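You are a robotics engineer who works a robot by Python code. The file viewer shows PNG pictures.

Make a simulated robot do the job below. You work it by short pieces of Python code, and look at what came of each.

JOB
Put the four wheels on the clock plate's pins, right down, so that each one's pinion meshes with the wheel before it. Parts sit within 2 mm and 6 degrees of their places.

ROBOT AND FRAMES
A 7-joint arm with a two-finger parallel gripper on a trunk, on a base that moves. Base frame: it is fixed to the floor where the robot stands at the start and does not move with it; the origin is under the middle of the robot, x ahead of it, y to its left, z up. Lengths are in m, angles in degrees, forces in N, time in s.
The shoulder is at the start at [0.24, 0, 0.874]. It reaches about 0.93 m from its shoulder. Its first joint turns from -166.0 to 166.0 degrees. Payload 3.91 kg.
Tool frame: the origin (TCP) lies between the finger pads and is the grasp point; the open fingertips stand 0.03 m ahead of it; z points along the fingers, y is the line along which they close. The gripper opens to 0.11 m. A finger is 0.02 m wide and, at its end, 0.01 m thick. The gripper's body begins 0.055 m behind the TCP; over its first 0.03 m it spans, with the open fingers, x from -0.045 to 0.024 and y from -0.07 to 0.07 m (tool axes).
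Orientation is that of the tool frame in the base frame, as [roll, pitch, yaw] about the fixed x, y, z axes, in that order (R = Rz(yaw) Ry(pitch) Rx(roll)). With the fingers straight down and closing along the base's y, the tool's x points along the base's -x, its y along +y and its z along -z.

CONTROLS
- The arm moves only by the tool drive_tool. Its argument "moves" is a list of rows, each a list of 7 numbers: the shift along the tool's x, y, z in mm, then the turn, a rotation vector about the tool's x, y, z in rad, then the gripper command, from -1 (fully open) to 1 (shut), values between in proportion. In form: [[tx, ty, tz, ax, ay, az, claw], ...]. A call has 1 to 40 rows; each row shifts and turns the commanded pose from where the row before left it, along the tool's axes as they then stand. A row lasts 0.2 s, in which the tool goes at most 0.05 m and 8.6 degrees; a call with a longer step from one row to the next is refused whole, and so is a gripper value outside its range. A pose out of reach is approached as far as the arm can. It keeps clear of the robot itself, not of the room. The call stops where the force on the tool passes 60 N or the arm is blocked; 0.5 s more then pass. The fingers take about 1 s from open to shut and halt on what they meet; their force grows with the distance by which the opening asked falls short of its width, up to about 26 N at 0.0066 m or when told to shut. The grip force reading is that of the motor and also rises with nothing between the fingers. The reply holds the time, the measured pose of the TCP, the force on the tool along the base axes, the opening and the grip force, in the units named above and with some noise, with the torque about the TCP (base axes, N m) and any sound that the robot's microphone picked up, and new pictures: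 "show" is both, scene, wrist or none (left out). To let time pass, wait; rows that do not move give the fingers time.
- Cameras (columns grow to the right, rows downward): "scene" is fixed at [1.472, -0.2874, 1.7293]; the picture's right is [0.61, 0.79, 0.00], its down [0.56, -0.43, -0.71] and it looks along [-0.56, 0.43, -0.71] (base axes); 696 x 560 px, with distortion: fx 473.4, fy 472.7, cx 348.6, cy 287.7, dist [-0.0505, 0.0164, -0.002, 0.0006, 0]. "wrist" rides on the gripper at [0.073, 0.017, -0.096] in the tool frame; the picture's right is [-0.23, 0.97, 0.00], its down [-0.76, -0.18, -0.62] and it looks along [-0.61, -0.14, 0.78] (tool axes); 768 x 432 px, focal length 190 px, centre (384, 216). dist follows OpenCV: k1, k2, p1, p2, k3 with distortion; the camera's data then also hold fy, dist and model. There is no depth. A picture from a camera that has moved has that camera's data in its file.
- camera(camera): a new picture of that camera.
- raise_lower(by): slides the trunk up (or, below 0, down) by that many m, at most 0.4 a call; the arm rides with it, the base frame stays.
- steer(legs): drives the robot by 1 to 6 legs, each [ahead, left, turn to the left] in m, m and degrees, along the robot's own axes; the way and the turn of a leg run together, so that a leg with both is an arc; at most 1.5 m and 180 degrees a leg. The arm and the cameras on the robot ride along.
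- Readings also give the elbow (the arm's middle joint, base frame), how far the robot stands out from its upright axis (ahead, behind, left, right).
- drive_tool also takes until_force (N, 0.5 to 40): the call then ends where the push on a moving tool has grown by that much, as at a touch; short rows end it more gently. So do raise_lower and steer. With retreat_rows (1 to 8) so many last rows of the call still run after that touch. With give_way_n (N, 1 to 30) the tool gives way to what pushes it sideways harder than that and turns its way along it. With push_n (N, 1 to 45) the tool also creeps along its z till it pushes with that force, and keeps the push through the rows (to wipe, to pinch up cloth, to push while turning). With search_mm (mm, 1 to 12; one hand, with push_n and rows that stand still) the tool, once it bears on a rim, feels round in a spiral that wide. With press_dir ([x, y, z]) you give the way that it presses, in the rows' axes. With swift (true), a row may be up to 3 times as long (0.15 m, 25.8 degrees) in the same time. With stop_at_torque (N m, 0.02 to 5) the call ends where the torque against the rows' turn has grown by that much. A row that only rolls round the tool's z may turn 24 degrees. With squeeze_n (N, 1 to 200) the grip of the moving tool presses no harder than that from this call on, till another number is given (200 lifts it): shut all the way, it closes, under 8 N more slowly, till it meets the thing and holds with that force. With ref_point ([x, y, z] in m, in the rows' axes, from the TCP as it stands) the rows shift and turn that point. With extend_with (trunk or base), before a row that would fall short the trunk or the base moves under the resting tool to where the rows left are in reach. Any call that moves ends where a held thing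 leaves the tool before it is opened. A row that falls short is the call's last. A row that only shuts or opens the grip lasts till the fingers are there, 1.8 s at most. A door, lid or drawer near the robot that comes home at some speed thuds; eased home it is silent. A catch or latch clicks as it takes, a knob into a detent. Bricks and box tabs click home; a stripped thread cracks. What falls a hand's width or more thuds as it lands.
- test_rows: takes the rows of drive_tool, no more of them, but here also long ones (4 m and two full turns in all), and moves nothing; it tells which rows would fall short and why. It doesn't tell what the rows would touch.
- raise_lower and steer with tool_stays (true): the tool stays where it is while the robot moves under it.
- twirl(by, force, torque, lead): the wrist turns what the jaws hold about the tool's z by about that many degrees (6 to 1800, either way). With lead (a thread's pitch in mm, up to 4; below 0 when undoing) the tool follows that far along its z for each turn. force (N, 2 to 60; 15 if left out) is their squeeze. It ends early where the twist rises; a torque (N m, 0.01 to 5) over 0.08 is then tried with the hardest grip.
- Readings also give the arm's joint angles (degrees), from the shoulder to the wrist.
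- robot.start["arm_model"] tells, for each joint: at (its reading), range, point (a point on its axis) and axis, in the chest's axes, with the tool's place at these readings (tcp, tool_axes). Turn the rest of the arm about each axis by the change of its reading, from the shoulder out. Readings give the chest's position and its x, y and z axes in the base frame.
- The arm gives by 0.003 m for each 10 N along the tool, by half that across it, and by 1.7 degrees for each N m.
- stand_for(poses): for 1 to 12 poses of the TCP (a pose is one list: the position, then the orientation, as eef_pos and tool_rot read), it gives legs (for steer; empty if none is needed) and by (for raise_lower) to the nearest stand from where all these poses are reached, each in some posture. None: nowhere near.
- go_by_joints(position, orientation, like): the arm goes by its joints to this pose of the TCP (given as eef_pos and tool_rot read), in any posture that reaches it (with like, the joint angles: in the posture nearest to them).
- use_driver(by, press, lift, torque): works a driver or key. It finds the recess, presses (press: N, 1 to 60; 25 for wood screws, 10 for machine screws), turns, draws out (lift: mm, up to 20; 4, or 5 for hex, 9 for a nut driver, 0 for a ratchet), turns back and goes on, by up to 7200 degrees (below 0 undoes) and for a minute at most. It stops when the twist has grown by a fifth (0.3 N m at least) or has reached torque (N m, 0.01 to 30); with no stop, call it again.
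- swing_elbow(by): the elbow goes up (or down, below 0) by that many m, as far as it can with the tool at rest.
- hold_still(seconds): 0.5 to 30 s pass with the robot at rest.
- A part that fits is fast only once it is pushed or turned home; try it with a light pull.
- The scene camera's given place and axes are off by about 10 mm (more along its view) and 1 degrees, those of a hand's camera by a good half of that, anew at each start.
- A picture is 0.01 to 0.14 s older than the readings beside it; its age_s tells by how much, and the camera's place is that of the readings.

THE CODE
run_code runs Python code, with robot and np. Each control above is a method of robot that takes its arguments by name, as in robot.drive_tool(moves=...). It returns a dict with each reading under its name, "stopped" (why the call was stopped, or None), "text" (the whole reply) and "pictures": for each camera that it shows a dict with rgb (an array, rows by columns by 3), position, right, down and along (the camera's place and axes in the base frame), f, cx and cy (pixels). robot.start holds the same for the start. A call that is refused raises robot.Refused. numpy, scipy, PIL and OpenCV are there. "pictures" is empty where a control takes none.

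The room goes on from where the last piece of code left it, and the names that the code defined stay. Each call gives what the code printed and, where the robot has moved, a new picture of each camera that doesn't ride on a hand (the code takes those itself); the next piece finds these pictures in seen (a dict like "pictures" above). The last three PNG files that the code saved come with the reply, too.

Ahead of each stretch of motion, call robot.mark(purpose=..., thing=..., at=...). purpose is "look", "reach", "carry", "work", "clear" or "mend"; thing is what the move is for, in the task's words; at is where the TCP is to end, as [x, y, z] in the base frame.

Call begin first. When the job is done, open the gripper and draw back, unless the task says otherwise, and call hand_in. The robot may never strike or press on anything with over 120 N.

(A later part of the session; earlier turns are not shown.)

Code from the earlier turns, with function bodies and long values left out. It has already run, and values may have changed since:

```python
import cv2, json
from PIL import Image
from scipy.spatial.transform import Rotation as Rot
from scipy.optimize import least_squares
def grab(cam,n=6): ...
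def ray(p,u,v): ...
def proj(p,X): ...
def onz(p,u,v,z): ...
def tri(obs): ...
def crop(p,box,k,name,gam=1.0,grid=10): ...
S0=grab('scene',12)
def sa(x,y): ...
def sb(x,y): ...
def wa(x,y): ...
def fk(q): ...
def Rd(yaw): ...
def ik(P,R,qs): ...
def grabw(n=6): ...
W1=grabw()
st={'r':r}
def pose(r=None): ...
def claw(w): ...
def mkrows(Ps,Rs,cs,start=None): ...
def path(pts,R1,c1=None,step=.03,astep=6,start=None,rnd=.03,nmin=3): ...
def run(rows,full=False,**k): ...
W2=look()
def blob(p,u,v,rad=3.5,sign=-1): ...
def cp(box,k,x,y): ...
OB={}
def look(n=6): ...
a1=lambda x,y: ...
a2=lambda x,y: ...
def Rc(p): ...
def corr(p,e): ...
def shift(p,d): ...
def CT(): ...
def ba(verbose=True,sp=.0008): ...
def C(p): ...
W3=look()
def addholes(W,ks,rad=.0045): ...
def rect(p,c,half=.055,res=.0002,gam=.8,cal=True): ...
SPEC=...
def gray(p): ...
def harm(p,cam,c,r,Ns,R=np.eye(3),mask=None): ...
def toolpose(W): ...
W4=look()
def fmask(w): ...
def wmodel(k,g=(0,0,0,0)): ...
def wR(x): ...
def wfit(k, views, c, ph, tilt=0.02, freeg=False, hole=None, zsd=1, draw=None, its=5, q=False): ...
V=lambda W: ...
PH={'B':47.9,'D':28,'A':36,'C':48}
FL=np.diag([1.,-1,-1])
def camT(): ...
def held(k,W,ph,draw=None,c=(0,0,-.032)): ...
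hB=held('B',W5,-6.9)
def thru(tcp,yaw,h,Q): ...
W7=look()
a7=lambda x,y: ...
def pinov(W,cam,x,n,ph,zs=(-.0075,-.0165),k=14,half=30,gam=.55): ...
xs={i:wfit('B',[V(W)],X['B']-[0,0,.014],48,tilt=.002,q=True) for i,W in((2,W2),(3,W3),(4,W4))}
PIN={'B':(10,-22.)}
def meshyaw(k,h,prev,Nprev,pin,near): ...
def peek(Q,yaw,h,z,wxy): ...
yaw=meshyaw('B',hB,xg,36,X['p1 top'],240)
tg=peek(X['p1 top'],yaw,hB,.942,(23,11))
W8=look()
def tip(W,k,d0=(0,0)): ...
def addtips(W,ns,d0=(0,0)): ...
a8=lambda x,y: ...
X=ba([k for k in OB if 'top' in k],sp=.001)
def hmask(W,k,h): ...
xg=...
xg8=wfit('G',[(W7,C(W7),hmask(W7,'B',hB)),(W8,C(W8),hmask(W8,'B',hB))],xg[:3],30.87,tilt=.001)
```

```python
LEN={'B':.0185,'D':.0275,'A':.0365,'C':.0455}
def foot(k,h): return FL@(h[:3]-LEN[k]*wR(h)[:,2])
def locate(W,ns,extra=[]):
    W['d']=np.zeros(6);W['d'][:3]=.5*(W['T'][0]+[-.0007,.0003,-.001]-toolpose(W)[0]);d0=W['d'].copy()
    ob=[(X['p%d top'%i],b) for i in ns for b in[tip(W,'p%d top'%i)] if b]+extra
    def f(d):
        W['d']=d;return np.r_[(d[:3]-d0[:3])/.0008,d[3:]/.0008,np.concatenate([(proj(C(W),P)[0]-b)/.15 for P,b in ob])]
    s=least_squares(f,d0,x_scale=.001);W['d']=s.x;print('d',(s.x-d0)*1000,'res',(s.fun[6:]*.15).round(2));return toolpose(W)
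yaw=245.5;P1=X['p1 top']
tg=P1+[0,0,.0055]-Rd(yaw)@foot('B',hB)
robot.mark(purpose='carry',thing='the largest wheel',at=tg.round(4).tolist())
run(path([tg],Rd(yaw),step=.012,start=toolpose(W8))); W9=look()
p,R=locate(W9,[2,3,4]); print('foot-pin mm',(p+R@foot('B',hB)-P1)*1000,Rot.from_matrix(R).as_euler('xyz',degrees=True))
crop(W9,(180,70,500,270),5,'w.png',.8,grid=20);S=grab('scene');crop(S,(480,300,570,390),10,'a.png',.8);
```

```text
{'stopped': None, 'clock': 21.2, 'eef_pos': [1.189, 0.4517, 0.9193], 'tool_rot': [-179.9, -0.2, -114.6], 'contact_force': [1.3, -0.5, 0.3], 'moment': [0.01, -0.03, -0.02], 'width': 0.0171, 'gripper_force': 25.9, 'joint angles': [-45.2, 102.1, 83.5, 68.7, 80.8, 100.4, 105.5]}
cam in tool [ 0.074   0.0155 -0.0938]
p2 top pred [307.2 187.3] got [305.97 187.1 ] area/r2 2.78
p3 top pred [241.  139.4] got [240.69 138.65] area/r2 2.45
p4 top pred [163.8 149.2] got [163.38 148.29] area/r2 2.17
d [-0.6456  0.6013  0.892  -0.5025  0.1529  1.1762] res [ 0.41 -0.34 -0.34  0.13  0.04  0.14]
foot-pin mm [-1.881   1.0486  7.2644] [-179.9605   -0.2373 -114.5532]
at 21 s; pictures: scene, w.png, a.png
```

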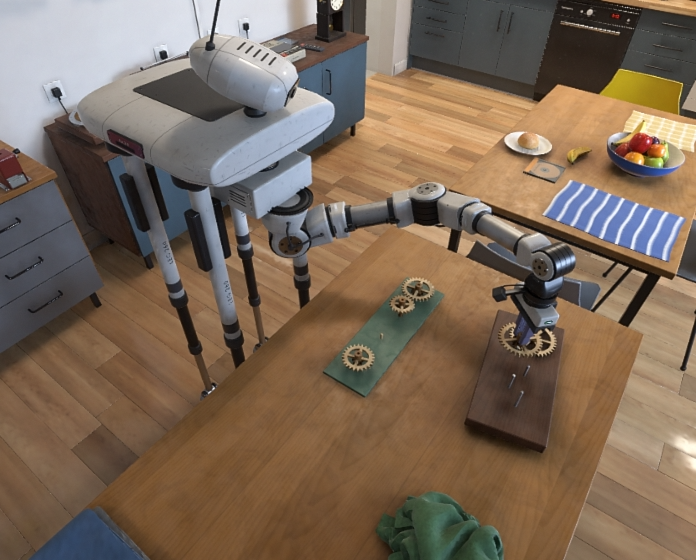

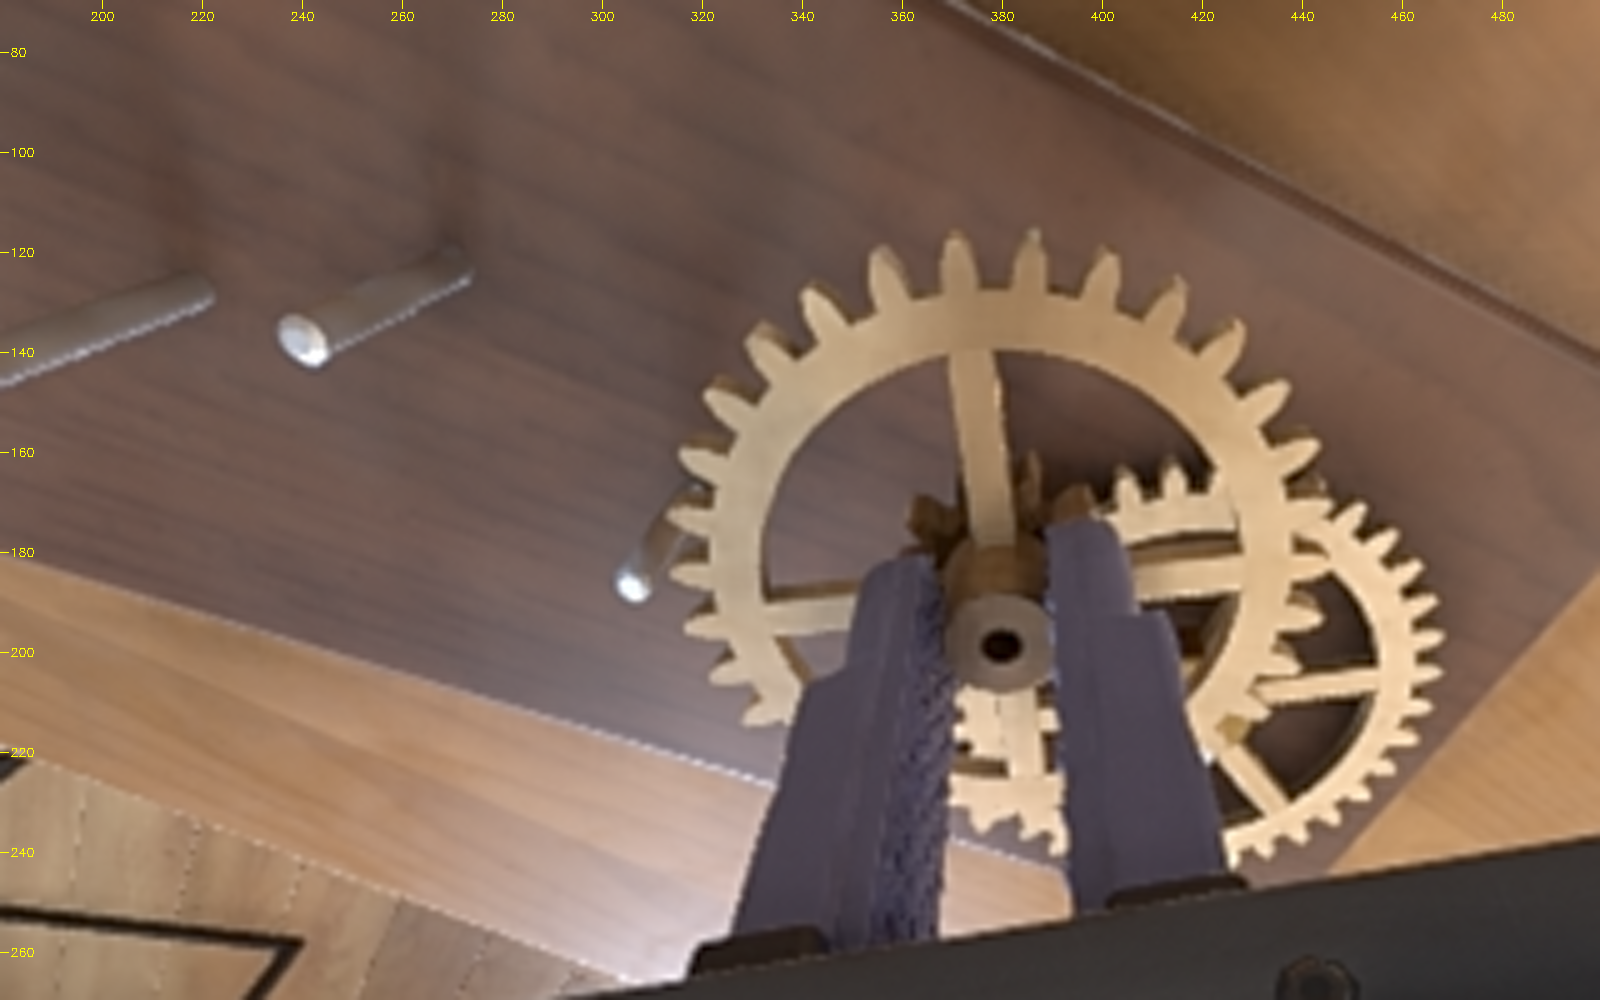

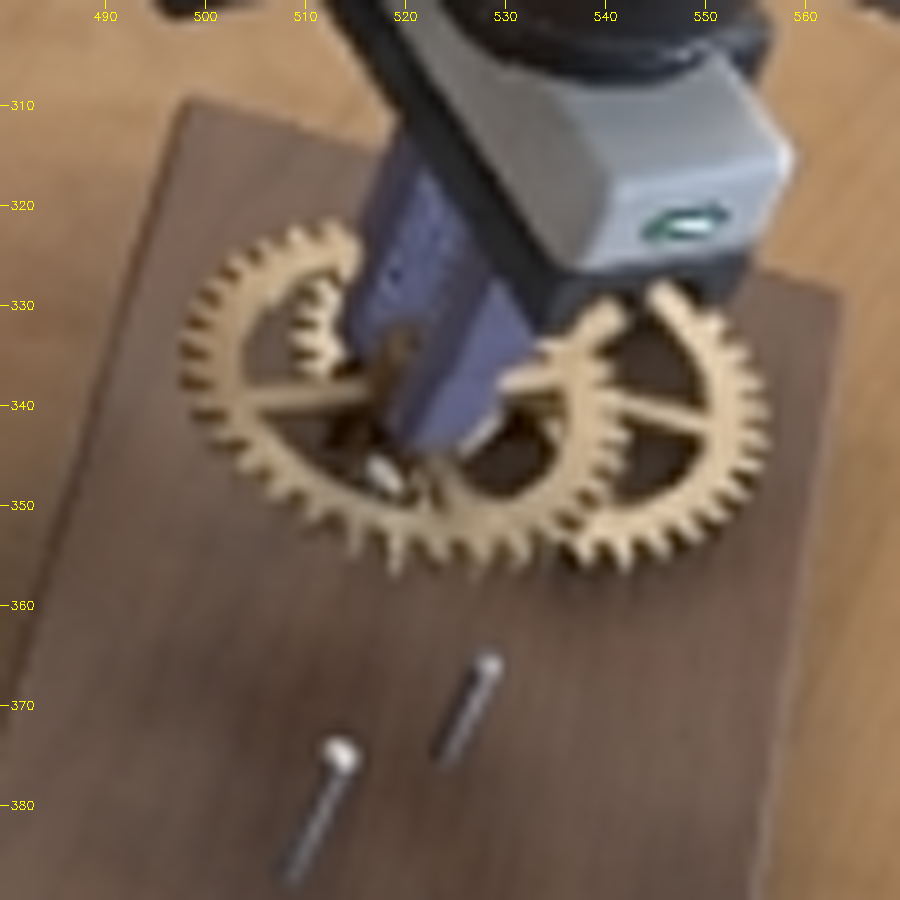

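```python
def rest(t=.8):
    r=robot.hold_still(seconds=t);st['r']=r;print(r['eef_pos'],r['tool_rot'],r['contact_force'],r['joint angles']);return r
rest(); W9=look()
p,R=locate(W9,[2,3,4]); print('foot-pin mm',(p+R@foot('B',hB)-P1)*1000,Rot.from_matrix(R).as_euler('xyz',degrees=True))
wfit('G',[(W9,C(W9),hmask(W9,'B',hB))],xg8[:3],31.06,tilt=.001);
```

```text
[1.189, 0.4516, 0.9192] [-179.9, -0.2, -114.6] [-0.1, -0.6, -0.6] [-45.2, 102.0, 83.5, 68.7, 80.8, 100.3, 105.5]
cam in tool [ 0.074   0.0155 -0.0937]
p2 top pred [307.2 187.5] got [306.31 188.22] area/r2 2.88
p3 top pred [241.  139.5] got [240.12 139.48] area/r2 2.49
p4 top pred [163.7 149.4] got [162.26 149.45] area/r2 2.03
d [-0.2251  0.2483 -0.5986 -0.5161  0.2007  0.8539] res [ 0.25 -0.4  -0.19  0.23  0.01  0.08]
foot-pin mm [-1.432   0.6078  5.6346] [-179.9624   -0.2213 -114.5822]
G c [1.189  0.5199 0.8419] phase 30.96 tilt [0. 0.] g mm [-1.09  0.51  0.28  0.  ] n [118] med px 0.10
at 22 s; pictures: scene
```

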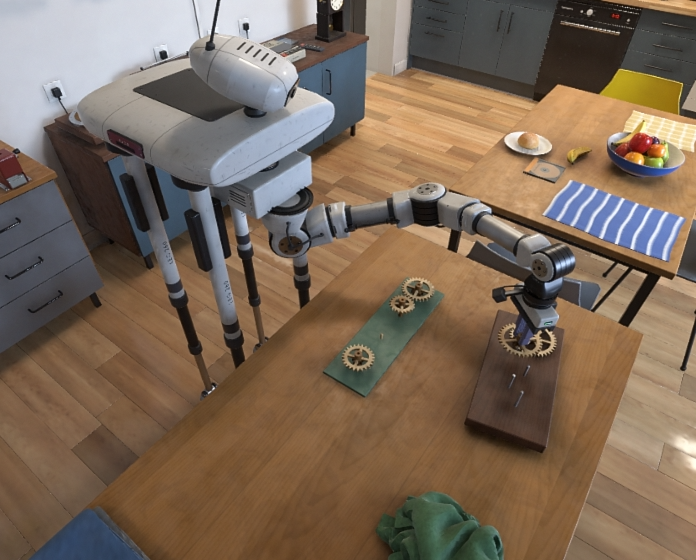

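```python
def still(n=1): return [[0.,0,0,0,0,0,st['c']]]*n
def wrow(d,R,yaw=0): return [*map(float,R.T@np.array(d)),0.,0.,float(-np.radians(yaw)),st['c']]
robot.mark(purpose='carry',thing='the largest wheel',at=[1.1903,.4505,.8825])
run([wrow([1.2,-.6,-2.8],R)]+still(2)); W10=look()
p,R=locate(W10,[2,3,4]); print('foot-pin mm',(p+R@foot('B',hB)-P1)*1000,Rot.from_matrix(R).as_euler('xyz',degrees=True))
wfit('G',[(W10,C(W10),hmask(W10,'B',hB))],xg8[:3],31.06,tilt=.001);
```

```text
{'stopped': None, 'clock': 22.6, 'eef_pos': [1.1909, 0.4514, 0.9147], 'tool_rot': [180.0, -0.2, -114.6], 'contact_force': [0.2, 0.9, -0.6], 'mean force': [0.28, 0.38, -0.51], 'moment': [-0.01, -0.02, 0.05], 'width': 0.0171, 'gripper_force': 25.8, 'joint angles': [-45.1, 101.9, 83.6, 68.7, 80.9, 100.2, 105.4]}
cam in tool [ 0.0737  0.0166 -0.0954]
p2 top pred [306.9 188.6] got [306.77 189.3 ] area/r2 2.77
p3 top pred [238.8 139.6] got [239.31 140.24] area/r2 2.66
p4 top pred [159.3 149.8] got [161.11 150.24] area/r2 2.58
d [-1.0058 -0.2309  1.0425 -0.8175 -0.2699  0.3948] res [ 0.08 -0.43  0.19  0.17 -0.23  0.16]
foot-pin mm [-0.6622  0.1266  3.6282] [-179.9611   -0.2909 -114.6047]
G c [1.189  0.5203 0.8419] phase 31.03 tilt [-0.  0.] g mm [-1.09  0.51  0.33  0.  ] n [121] med px 0.10
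at 23 s; pictures: scene
```

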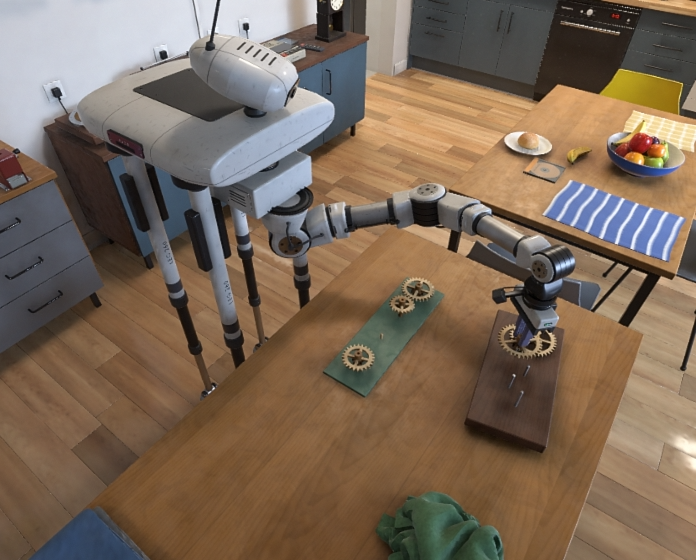

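```python
rows=[wrow([.5,0,-1.5],R)]+[wrow([0,0,-d],R) for d in[1.5,1.5,1.5,2,3,3,3,3,2,2,2,2,2,1.5,1.5,1,1]]
run(rows,True,until_force=4); rest(.5); W11=look()
p,R=locate(W11,[2,3,4]); h=held('B',W11,-6.9); print('foot-pin mm',(p+R@foot('B',h)-P1)*1000)
crop(W11,(200,80,520,280),5,'w.png',.8,grid=20);
```

```text
clock: 25.8
eef_pos: [1.1902, 0.4509, 0.8905]
tool_rot: [179.9, -0.4, -114.5]
contact_force: [-1.3, -0.7, -0.8]
moment: [-0.01, 0.02, -0.03]
width: 0.0171
gripper_force: 26.3
joint angles: [-45.5, 100.0, 84.8, 69.9, 81.9, 98.4, 105.0]
elbow: [0.8374, 0.4759, 1.0402]
joints allow a turn about the tool's z of: [60.0, -280.0]
trunk travel left (down, up): [-0.488, 0.194]
robot x, y, heading: [0.4023, 0.1162, 15.9]
stands out: [0.907, 0.34, 0.34, 0.34]
chest position: [0.5373, 0.1556, 0.9731]
chest axes: [[0.962, 0.2731, 0.0], [-0.2731, 0.962, 0.0], [0.0, 0.0, 1.0]]
stopped in row 13: the force on the tool changed by as much as was asked; the commanded pose now lies on the row's line, as far along as the tool got
[1.1904, 0.4509, 0.8907] [179.6, -0.5, -114.6] [-4.7, -1.0, -1.4] [-45.2, 100.1, 84.9, 69.5, 81.8, 98.7, 105.1]
cam in tool [ 0.0736  0.0176 -0.0944]
p2 top pred [295.9 206.3] got [297.18 205.72] area/r2 3.25
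p3 top pred [212.6 154.1] got [214.32 152.99] area/r2 1.99
p4 top pred [116.6 166.7] got [118.43 165.41] area/r2 2.04
d [ 1.0522 -0.2285  0.3165 -0.4334 -0.2271  0.5041] res [ 0.01 -0.18 -0.01 -0.   -0.02  0.14]
B c [-0.0006  0.0001 -0.031 ] phase -6.69 tilt [0.17 0.15] g mm [-0.63  0.39  0.14  0.02] n [200] med px 0.10
  hole [379.78 198.73] model [379.9419 198.8116]
foot-pin mm [ -0.1826  -0.252  -21.3855]
at 26 s; pictures: scene, w.png
```

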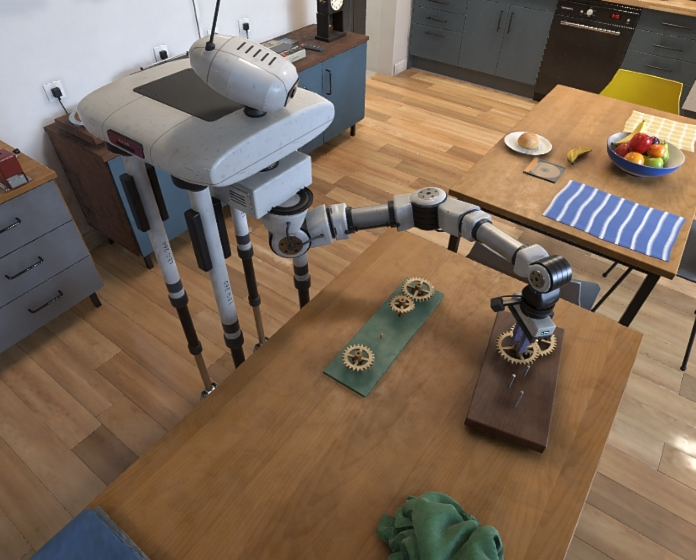

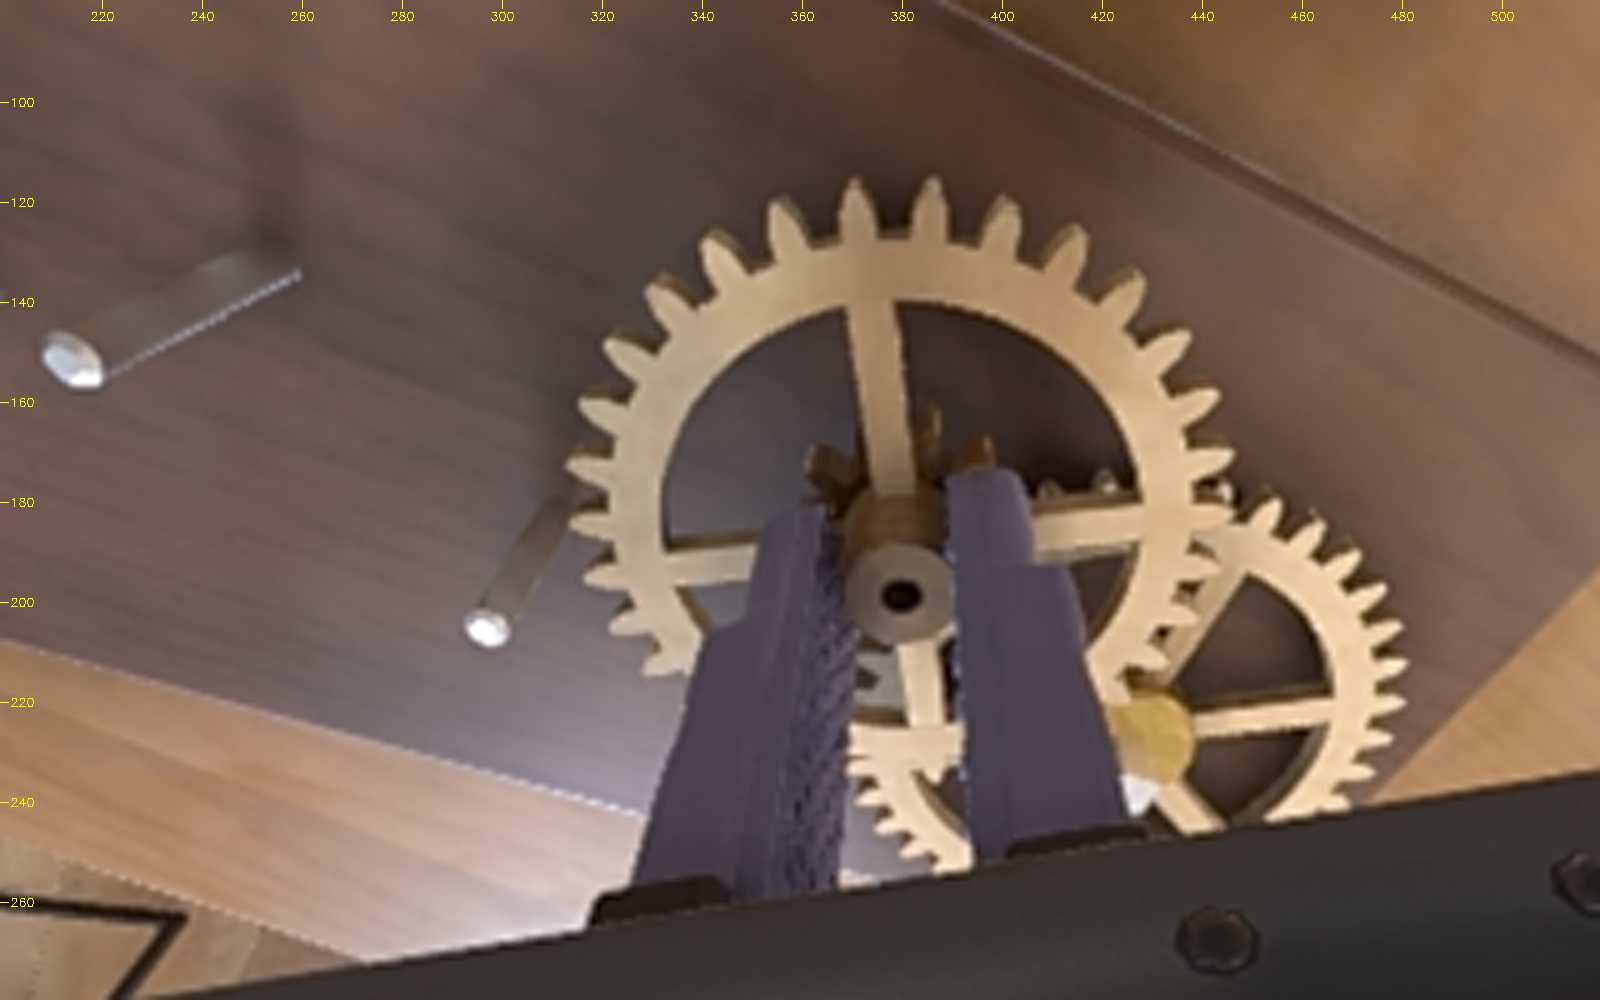

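```python
rows=[wrow([-.5,-.1,-1],R)]+[wrow([0,0,-d],R) for d in[1.2]*8]
run(rows,True,until_force=6); rest(.5); W12=look()
p,R=locate(W12,[2,3,4]); h=held('B',W12,-6.9); print('foot-pin mm',(p+R@foot('B',h)-P1)*1000)
wfit('G',[(W12,C(W12),hmask(W12,'B',hB))],xg8[:3],31.06,tilt=.001);
crop(W12,(200,80,520,280),5,'w.png',.8,grid=20);
```

```text
clock: 28.5
eef_pos: [1.1909, 0.4508, 0.8832]
tool_rot: [179.9, -0.2, -114.5]
contact_force: [0.3, 0.3, 4.4]
moment: [0.0, 0.01, 0.0]
width: 0.0171
gripper_force: 26.0
joint angles: [-45.8, 99.5, 85.2, 70.7, 82.4, 97.7, 104.7]
elbow: [0.8322, 0.4793, 1.0362]
joints allow a turn about the tool's z of: [60.0, -280.0]
trunk travel left (down, up): [-0.488, 0.194]
robot x, y, heading: [0.4023, 0.1162, 15.9]
stands out: [0.906, 0.34, 0.34, 0.34]
chest position: [0.5371, 0.1555, 0.9732]
chest axes: [[0.962, 0.2731, 0.0003], [-0.2731, 0.962, 0.0], [-0.0003, -0.0001, 1.0]]
[1.1909, 0.4508, 0.8832] [179.9, -0.2, -114.5] [0.4, 1.0, 4.9] [-45.8, 99.5, 85.2, 70.7, 82.4, 97.7, 104.7]
cam in tool [ 0.0737  0.0168 -0.0939]
p2 top pred [293.7 211.9] got [293.51 212.48] area/r2 3.09
p3 top pred [204.5 158.7] got [204.7  159.18] area/r2 1.90
p4 top pred [102.9 172.4] got [103.81 172.54] area/r2 2.02
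d [-0.5572 -0.0886  0.2834 -0.8856 -0.3084  0.642 ] res [ 0.03 -0.35  0.1   0.02 -0.11  0.23]
B c [-0.0007  0.0001 -0.031 ] phase -6.69 tilt [0.15 0.2 ] g mm [-0.62  0.39  0.15  0.03] n [203] med px 0.10
  hole [379.56 198.87] model [379.883  198.8355]
foot-pin mm [ -0.4357  -0.5145 -29.2162]
G c [1.1893 0.5198 0.8416] phase 30.92 tilt [-0.02 -0.  ] g mm [-1.1   0.5   0.17 -0.01] n [135] med px 0.10
at 29 s; pictures: scene, w.png
```

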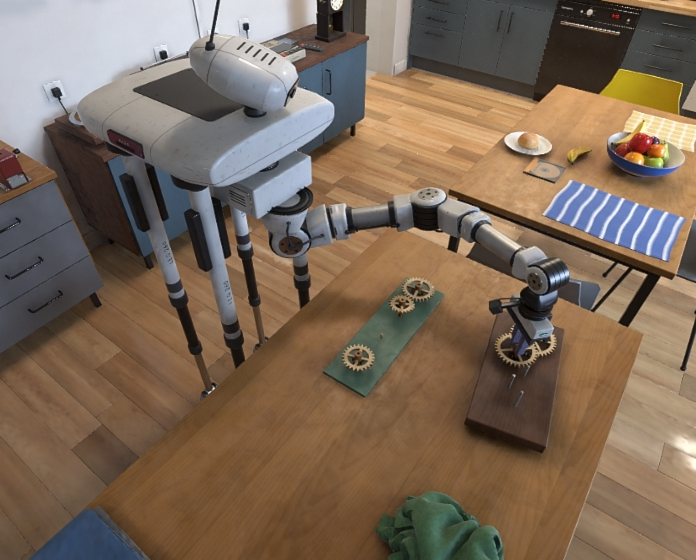

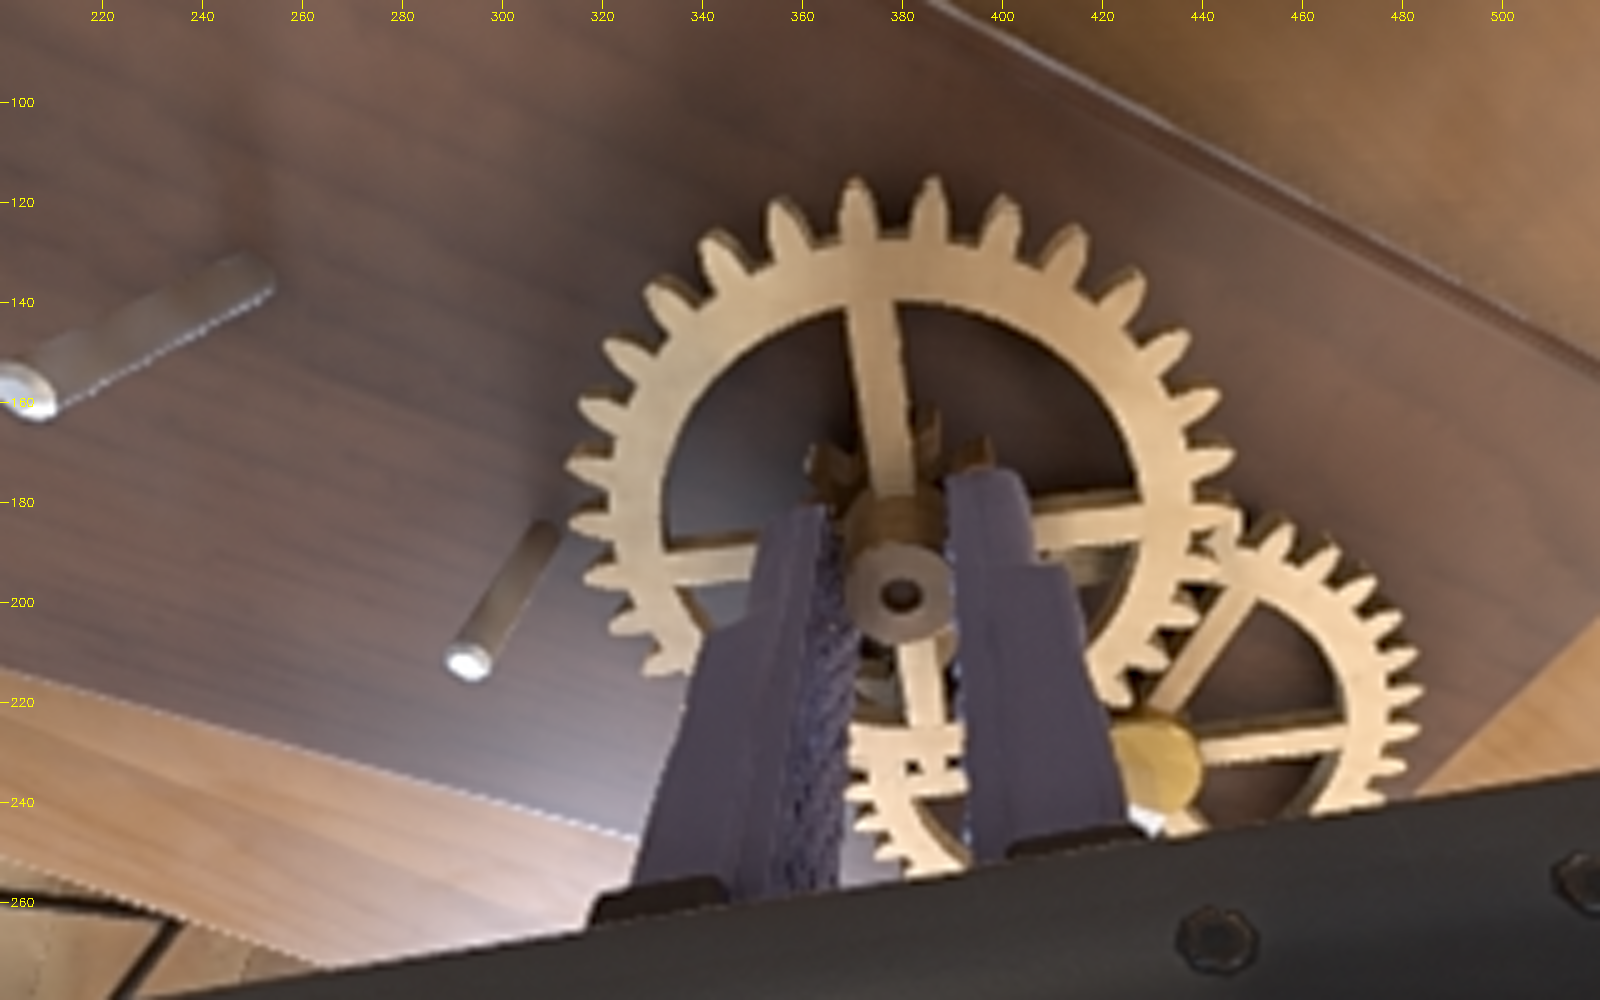

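```python
def release(name,up=.035):
    p,R=pose();robot.mark(purpose='clear',thing=name,at=(p+[0,0,up]).round(4).tolist());c=claw(.036)
    rows=[[0,0,-1.2,0,0,0,1.],[0,0,0,0,0,0,c]]+[[0,0,-up*1000*f,0,0,0,c] for f in(.15,.35,.35,.15)]+[[0,0,0,0,0,0,c]]
    return run(rows)
release('the largest wheel'); W13=look()
p,R=locate(W13,[2,3,4])
xB=wfit('B',[V(W13)],np.r_[P1[:2],.8508],245.5-6.7-180,draw='a.png')
crop(W13,(200,80,520,280),5,'w.png',.8,grid=20);
for k in 'DAC': SPEC[k]['g']=SPEC['B']['g']
XW={k:wfit(k,[V(W) for W in(W1,W2,W3)],X[k]-[0,0,.014],PH[k],tilt=.002) for k in 'DAC'}
```

```text
{'stopped': None, 'clock': 30.9, 'eef_pos': [1.1889, 0.4494, 0.9164], 'tool_rot': [180.0, -0.2, -114.5], 'contact_force': [0.4, 0.0, -0.7], 'moment': [0.01, 0.0, 0.0], 'width': 0.0359, 'gripper_force': 0.1, 'joint angles': [-45.0, 102.1, 83.7, 68.5, 80.7, 100.3, 105.5]}
cam in tool [ 0.0729  0.0166 -0.0952]
p2 top pred [307.6 190.3] got [307.35 188.82] area/r2 3.51
p3 top pred [241.1 142.8] got [240.88 140.28] area/r2 2.62
p4 top pred [163.3 152.9] got [162.33 150.25] area/r2 2.01
d [ 1.1352  0.9767  0.2386 -0.1783 -0.0463  0.8329] res [ 0.18 -0.2  -0.21  0.08  0.06  0.1 ]
B c [1.1906 0.4507 0.8505] phase 58.76 tilt [0.08 0.18] g mm [-0.6   0.41  0.17  0.03] n [245] med px 0.10
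D c [0.8903 0.4177 0.8335] phase 28.07 tilt [-0.05 -0.03] g mm [-0.47  0.4   0.18  0.04] n [299, 301, 143] med px 0.10
A c [0.9804 0.142  0.8423] phase 36.09 tilt [-0.07  0.02] g mm [-0.64  0.33  0.09 -0.1 ] n [247, 246, 229] med px 0.10
C c [0.9183 0.3324 0.8512] phase 48.34 tilt [-0.64 -0.  ] g mm [-0.6   0.4   0.15  0.03] n [71, 57, 39] med px 0.10
at 31 s; pictures: scene, a.png, w.png
```

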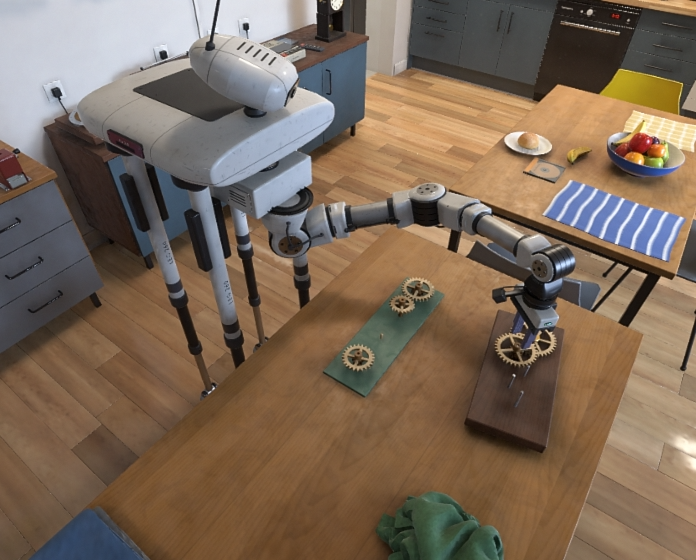

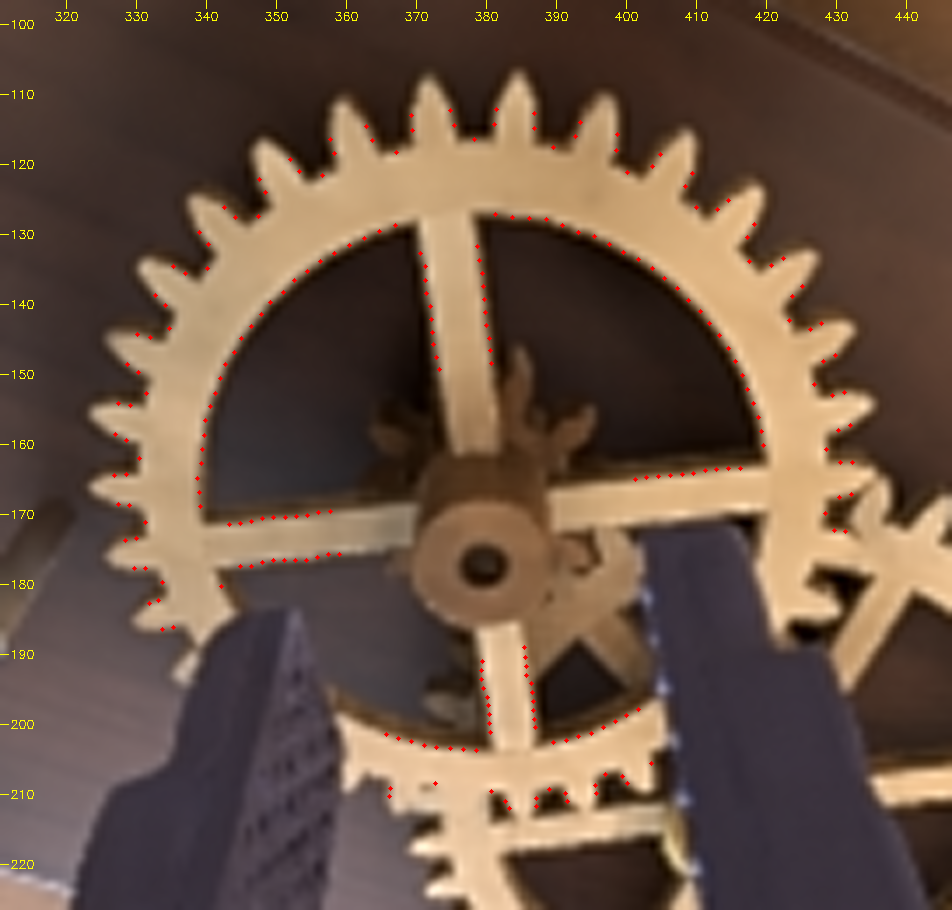

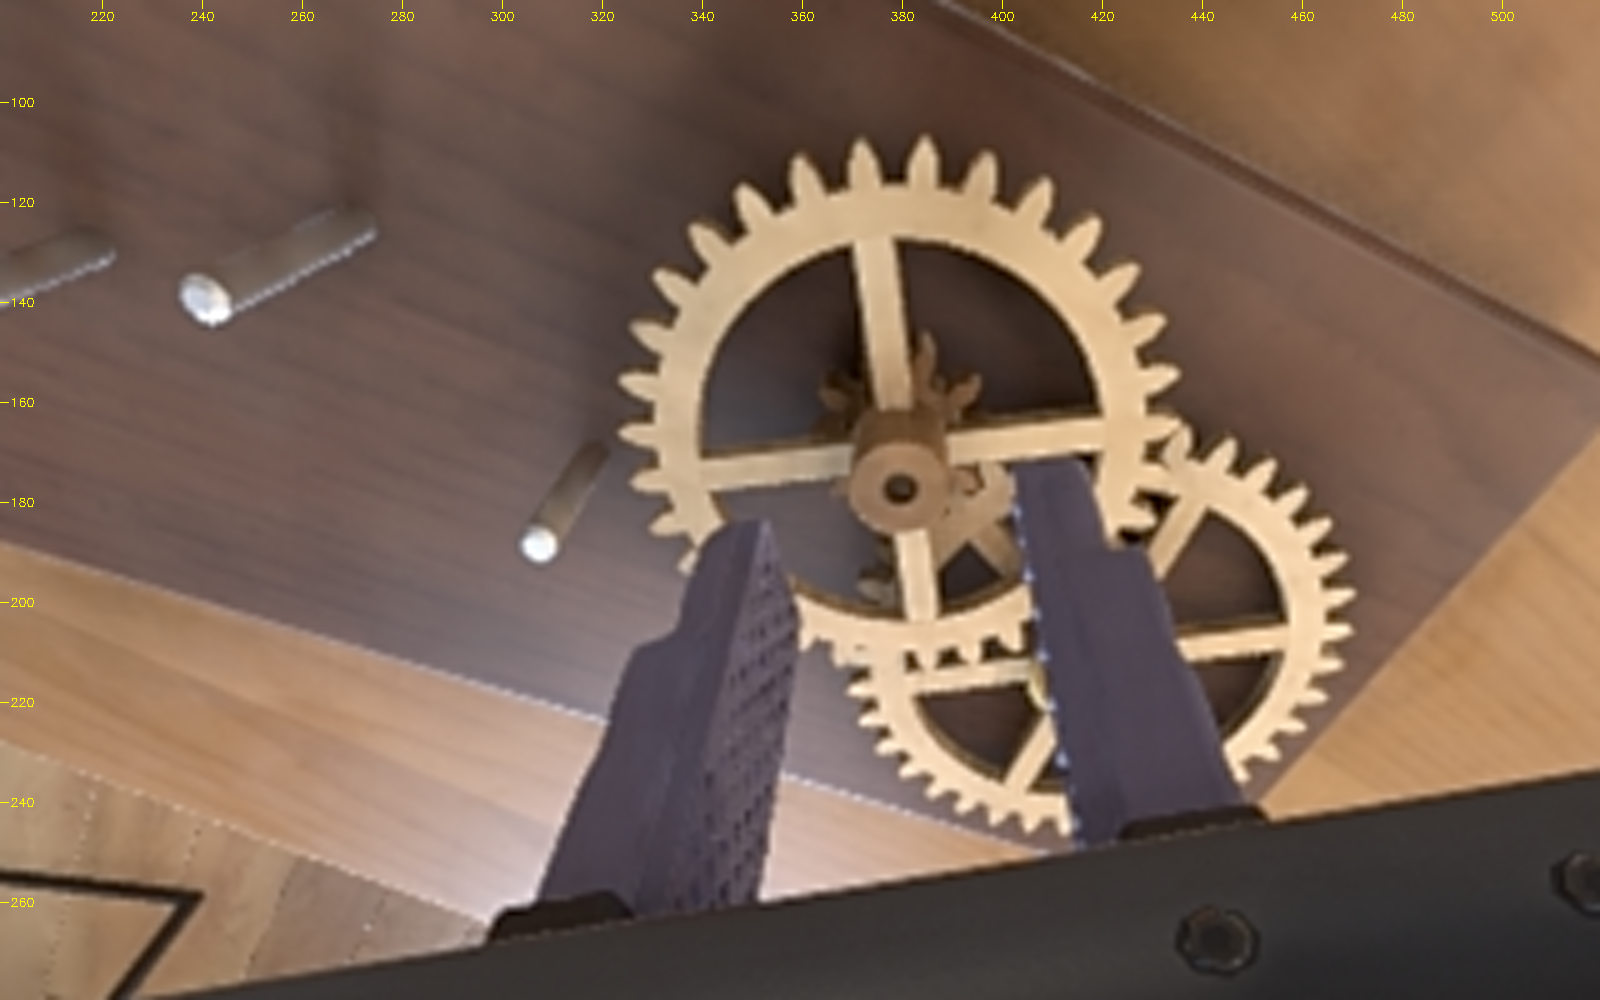

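```python
NAME={'D':'the second largest wheel','A':'the third wheel','C':'the smallest wheel'}
def hover(k,yaw,zm):
    tg=XW[k][:3]+[0,0,.014+.03+.008];p,_=pose()
    robot.mark(purpose='reach',thing=NAME[k],at=(XW[k][:3]+[0,0,.032]).round(4).tolist())
    a=p+(tg-p)*.2;a[2]=zm;b=tg+[0,0,.04]
    rows=path([a,b,tg],Rd(yaw),claw(.034),rnd=.035,step=.038);rows+=[[0,0,0,0,0,0,rows[-1][6]]]*2
    t=robot.test_rows(moves=rows)['text'];print(t);assert 'every row' in t
    run(rows);W=look();W['d']=np.zeros(6)
    uv=proj(C(W),X[k])[0];b=blob(W,*uv,6);e=onz(C(W),*b,X[k][2])
    x=wfit(k,[V(W)],e-[0,0,.014],np.degrees(XW[k][3]),tilt=.004,hole=b,zsd=.002);p,R=toolpose(W);print('wheel in tool',R.T@(x[:3]-p)*1000)
    return W,x
W14,xD=hover('D',250,.94)
crop(W14,(280,80,520,250),6,'w.png',.7,grid=20);
```

```text
every row is in reach
{'stopped': None, 'clock': 33.7, 'eef_pos': [0.8911, 0.4169, 0.8875], 'tool_rot': [180.0, 0.0, -110.3], 'contact_force': [0.0, 0.0, 0.7], 'mean force': [0.0, -0.22, -0.19], 'moment': [0.05, 0.02, -0.01], 'width': 0.0359, 'gripper_force': 0.0, 'joint angles': [-93.5, 100.2, 73.7, 130.1, 71.7, 95.6, 87.1]}
cam in tool [ 0.0733  0.0171 -0.0941]
D c [0.8901 0.4167 0.8333] phase 27.96 tilt [ 0.12 -0.02] g mm [-0.62  0.39  0.15 -0.11] n [218] med px 0.10
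wheel in tool [ 0.3375  0.6395 52.3741]
at 34 s; pictures: scene, w.png
```

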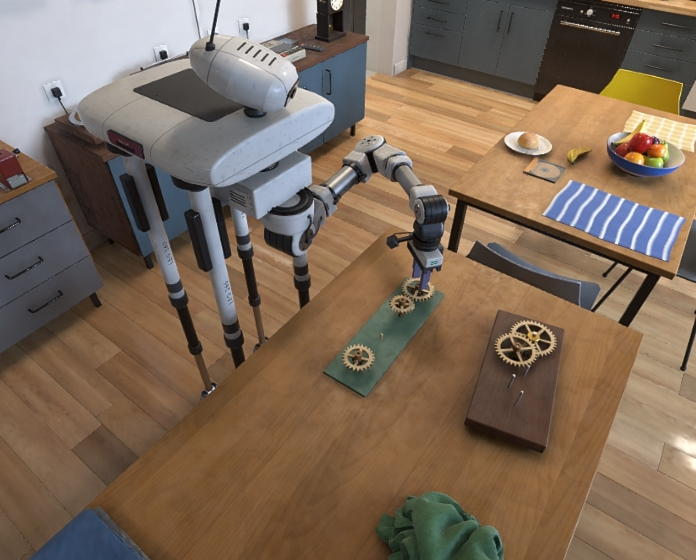

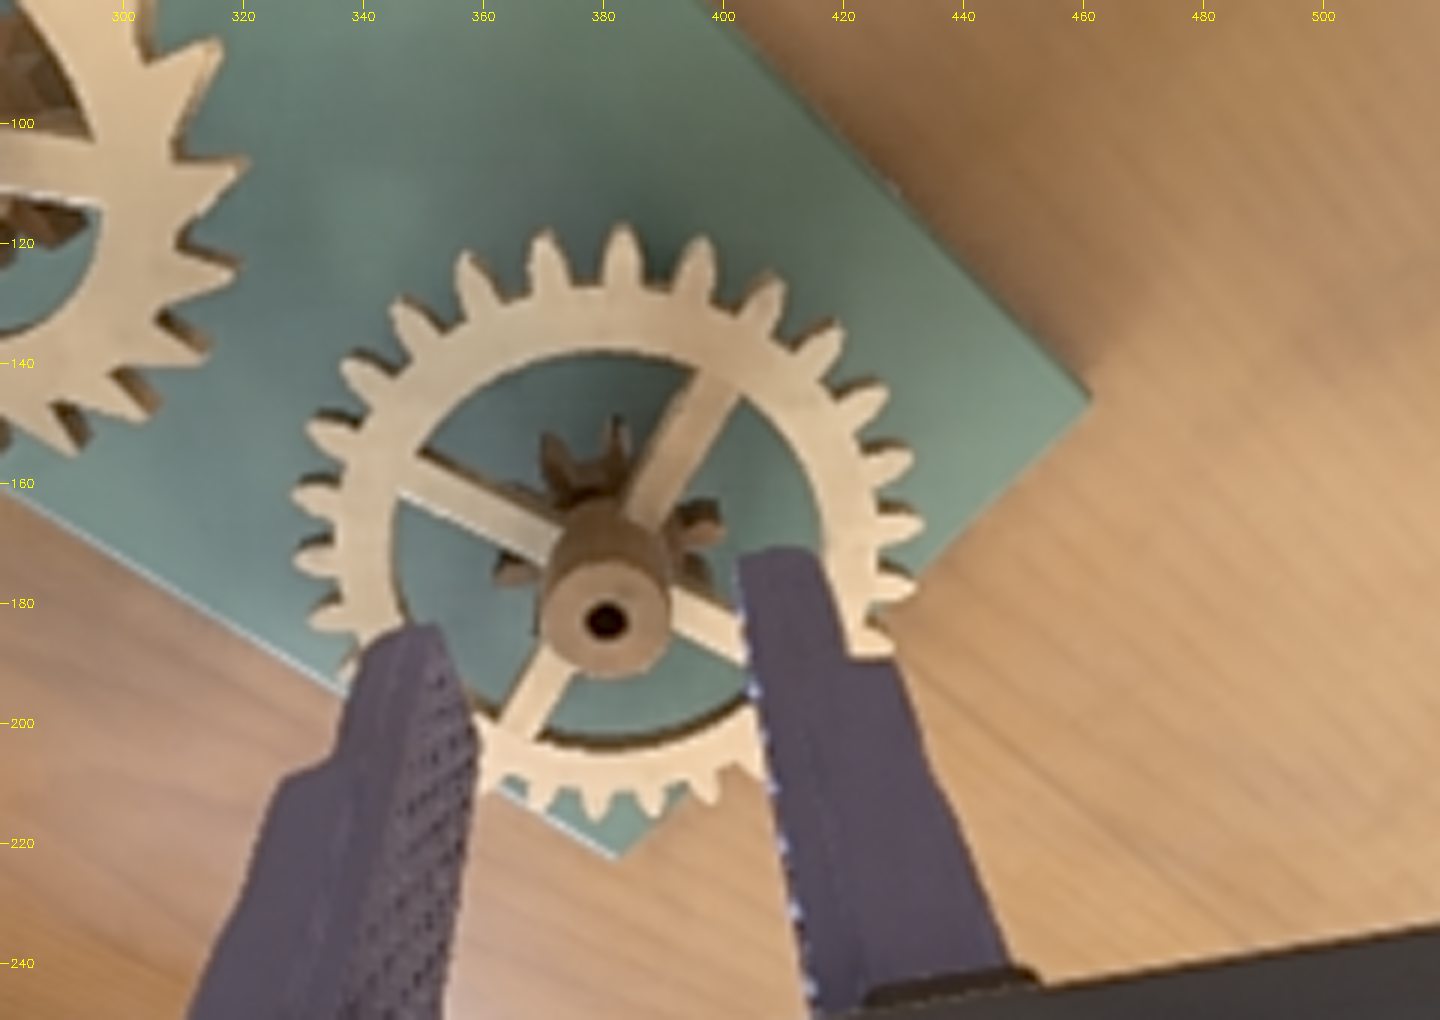

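```python
def leafs(cam,x,n,pts):
    for (u,v),dz in pts:
        e=onz(cam,u,v,x[2]+dz)-x[:3];print('r %.1f phase %.1f'%(np.hypot(*e[:2])*1000,(np.degrees(np.arctan2(e[1],e[0])-x[3]))%(360/n)))
f=lambda x,y:cp((280,80),6,x,y)
leafs(C(W14),xD,10,[(f(545,432),-.016),(f(618,415),-.016),(f(725,530),-.006),(f(495,577),-.006)])
def pick(k,W,x):
    p,R=toolpose(W);yaw=Rot.from_matrix(R).as_euler('xyz',degrees=True)[2]%360;tg=x[:3]+[0,0,.032]
    robot.mark(purpose='reach',thing=NAME[k],at=tg.round(4).tolist())
    rows=path([tg],Rd(yaw),claw(.028),step=.009,start=(p,R));rows+=[[0,0,0,0,0,0,1.]]
    r=run(rows);assert .015<r['width']<.02 and np.linalg.norm(r['contact_force'])<10
    robot.mark(purpose='carry',thing=NAME[k],at=(tg+[0,0,.04]).round(4).tolist())
    run([[0,0,-d,0,0,0,1.] for d in(3,7,10,12,8)]);W=look();h=held(k,W,np.degrees(x[3])-yaw);return W,h
W15,hD=pick('D',W14,xD)
crop(W15,(280,80,520,250),6,'w.png',.7,grid=20);
```

```text
r 17.5 phase 23.9
r 17.6 phase 23.4
r 17.7 phase 24.3
r 17.2 phase 21.6
{'stopped': None, 'clock': 36.0, 'eef_pos': [0.8924, 0.4175, 0.8664], 'tool_rot': [179.9, 0.0, -109.7], 'contact_force': [-0.1, 0.1, -0.7], 'moment': [0.0, 0.01, 0.03], 'width': 0.0169, 'gripper_force': 25.4, 'joint angles': [-93.6, 98.8, 76.6, 131.1, 74.6, 94.2, 86.5]}
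{'stopped': None, 'clock': 37.5, 'eef_pos': [0.8906, 0.4161, 0.9068], 'tool_rot': [179.9, 0.0, -109.7], 'contact_force': [0.4, -0.1, -0.1], 'moment': [-0.01, -0.01, 0.03], 'width': 0.0169, 'gripper_force': 25.8, 'joint angles': [-93.3, 101.4, 71.2, 128.8, 69.2, 97.1, 86.9]}
cam in tool [ 0.0726  0.0173 -0.0943]
D c [ 0.0011  0.0001 -0.0354] phase -221.39 tilt [-0.19  0.03] g mm [-0.86  0.4   0.11 -0.13] n [172] med px 0.10
  hole [379.16 193.42] model [379.2219 193.6096]
at 38 s; pictures: scene, w.png
```

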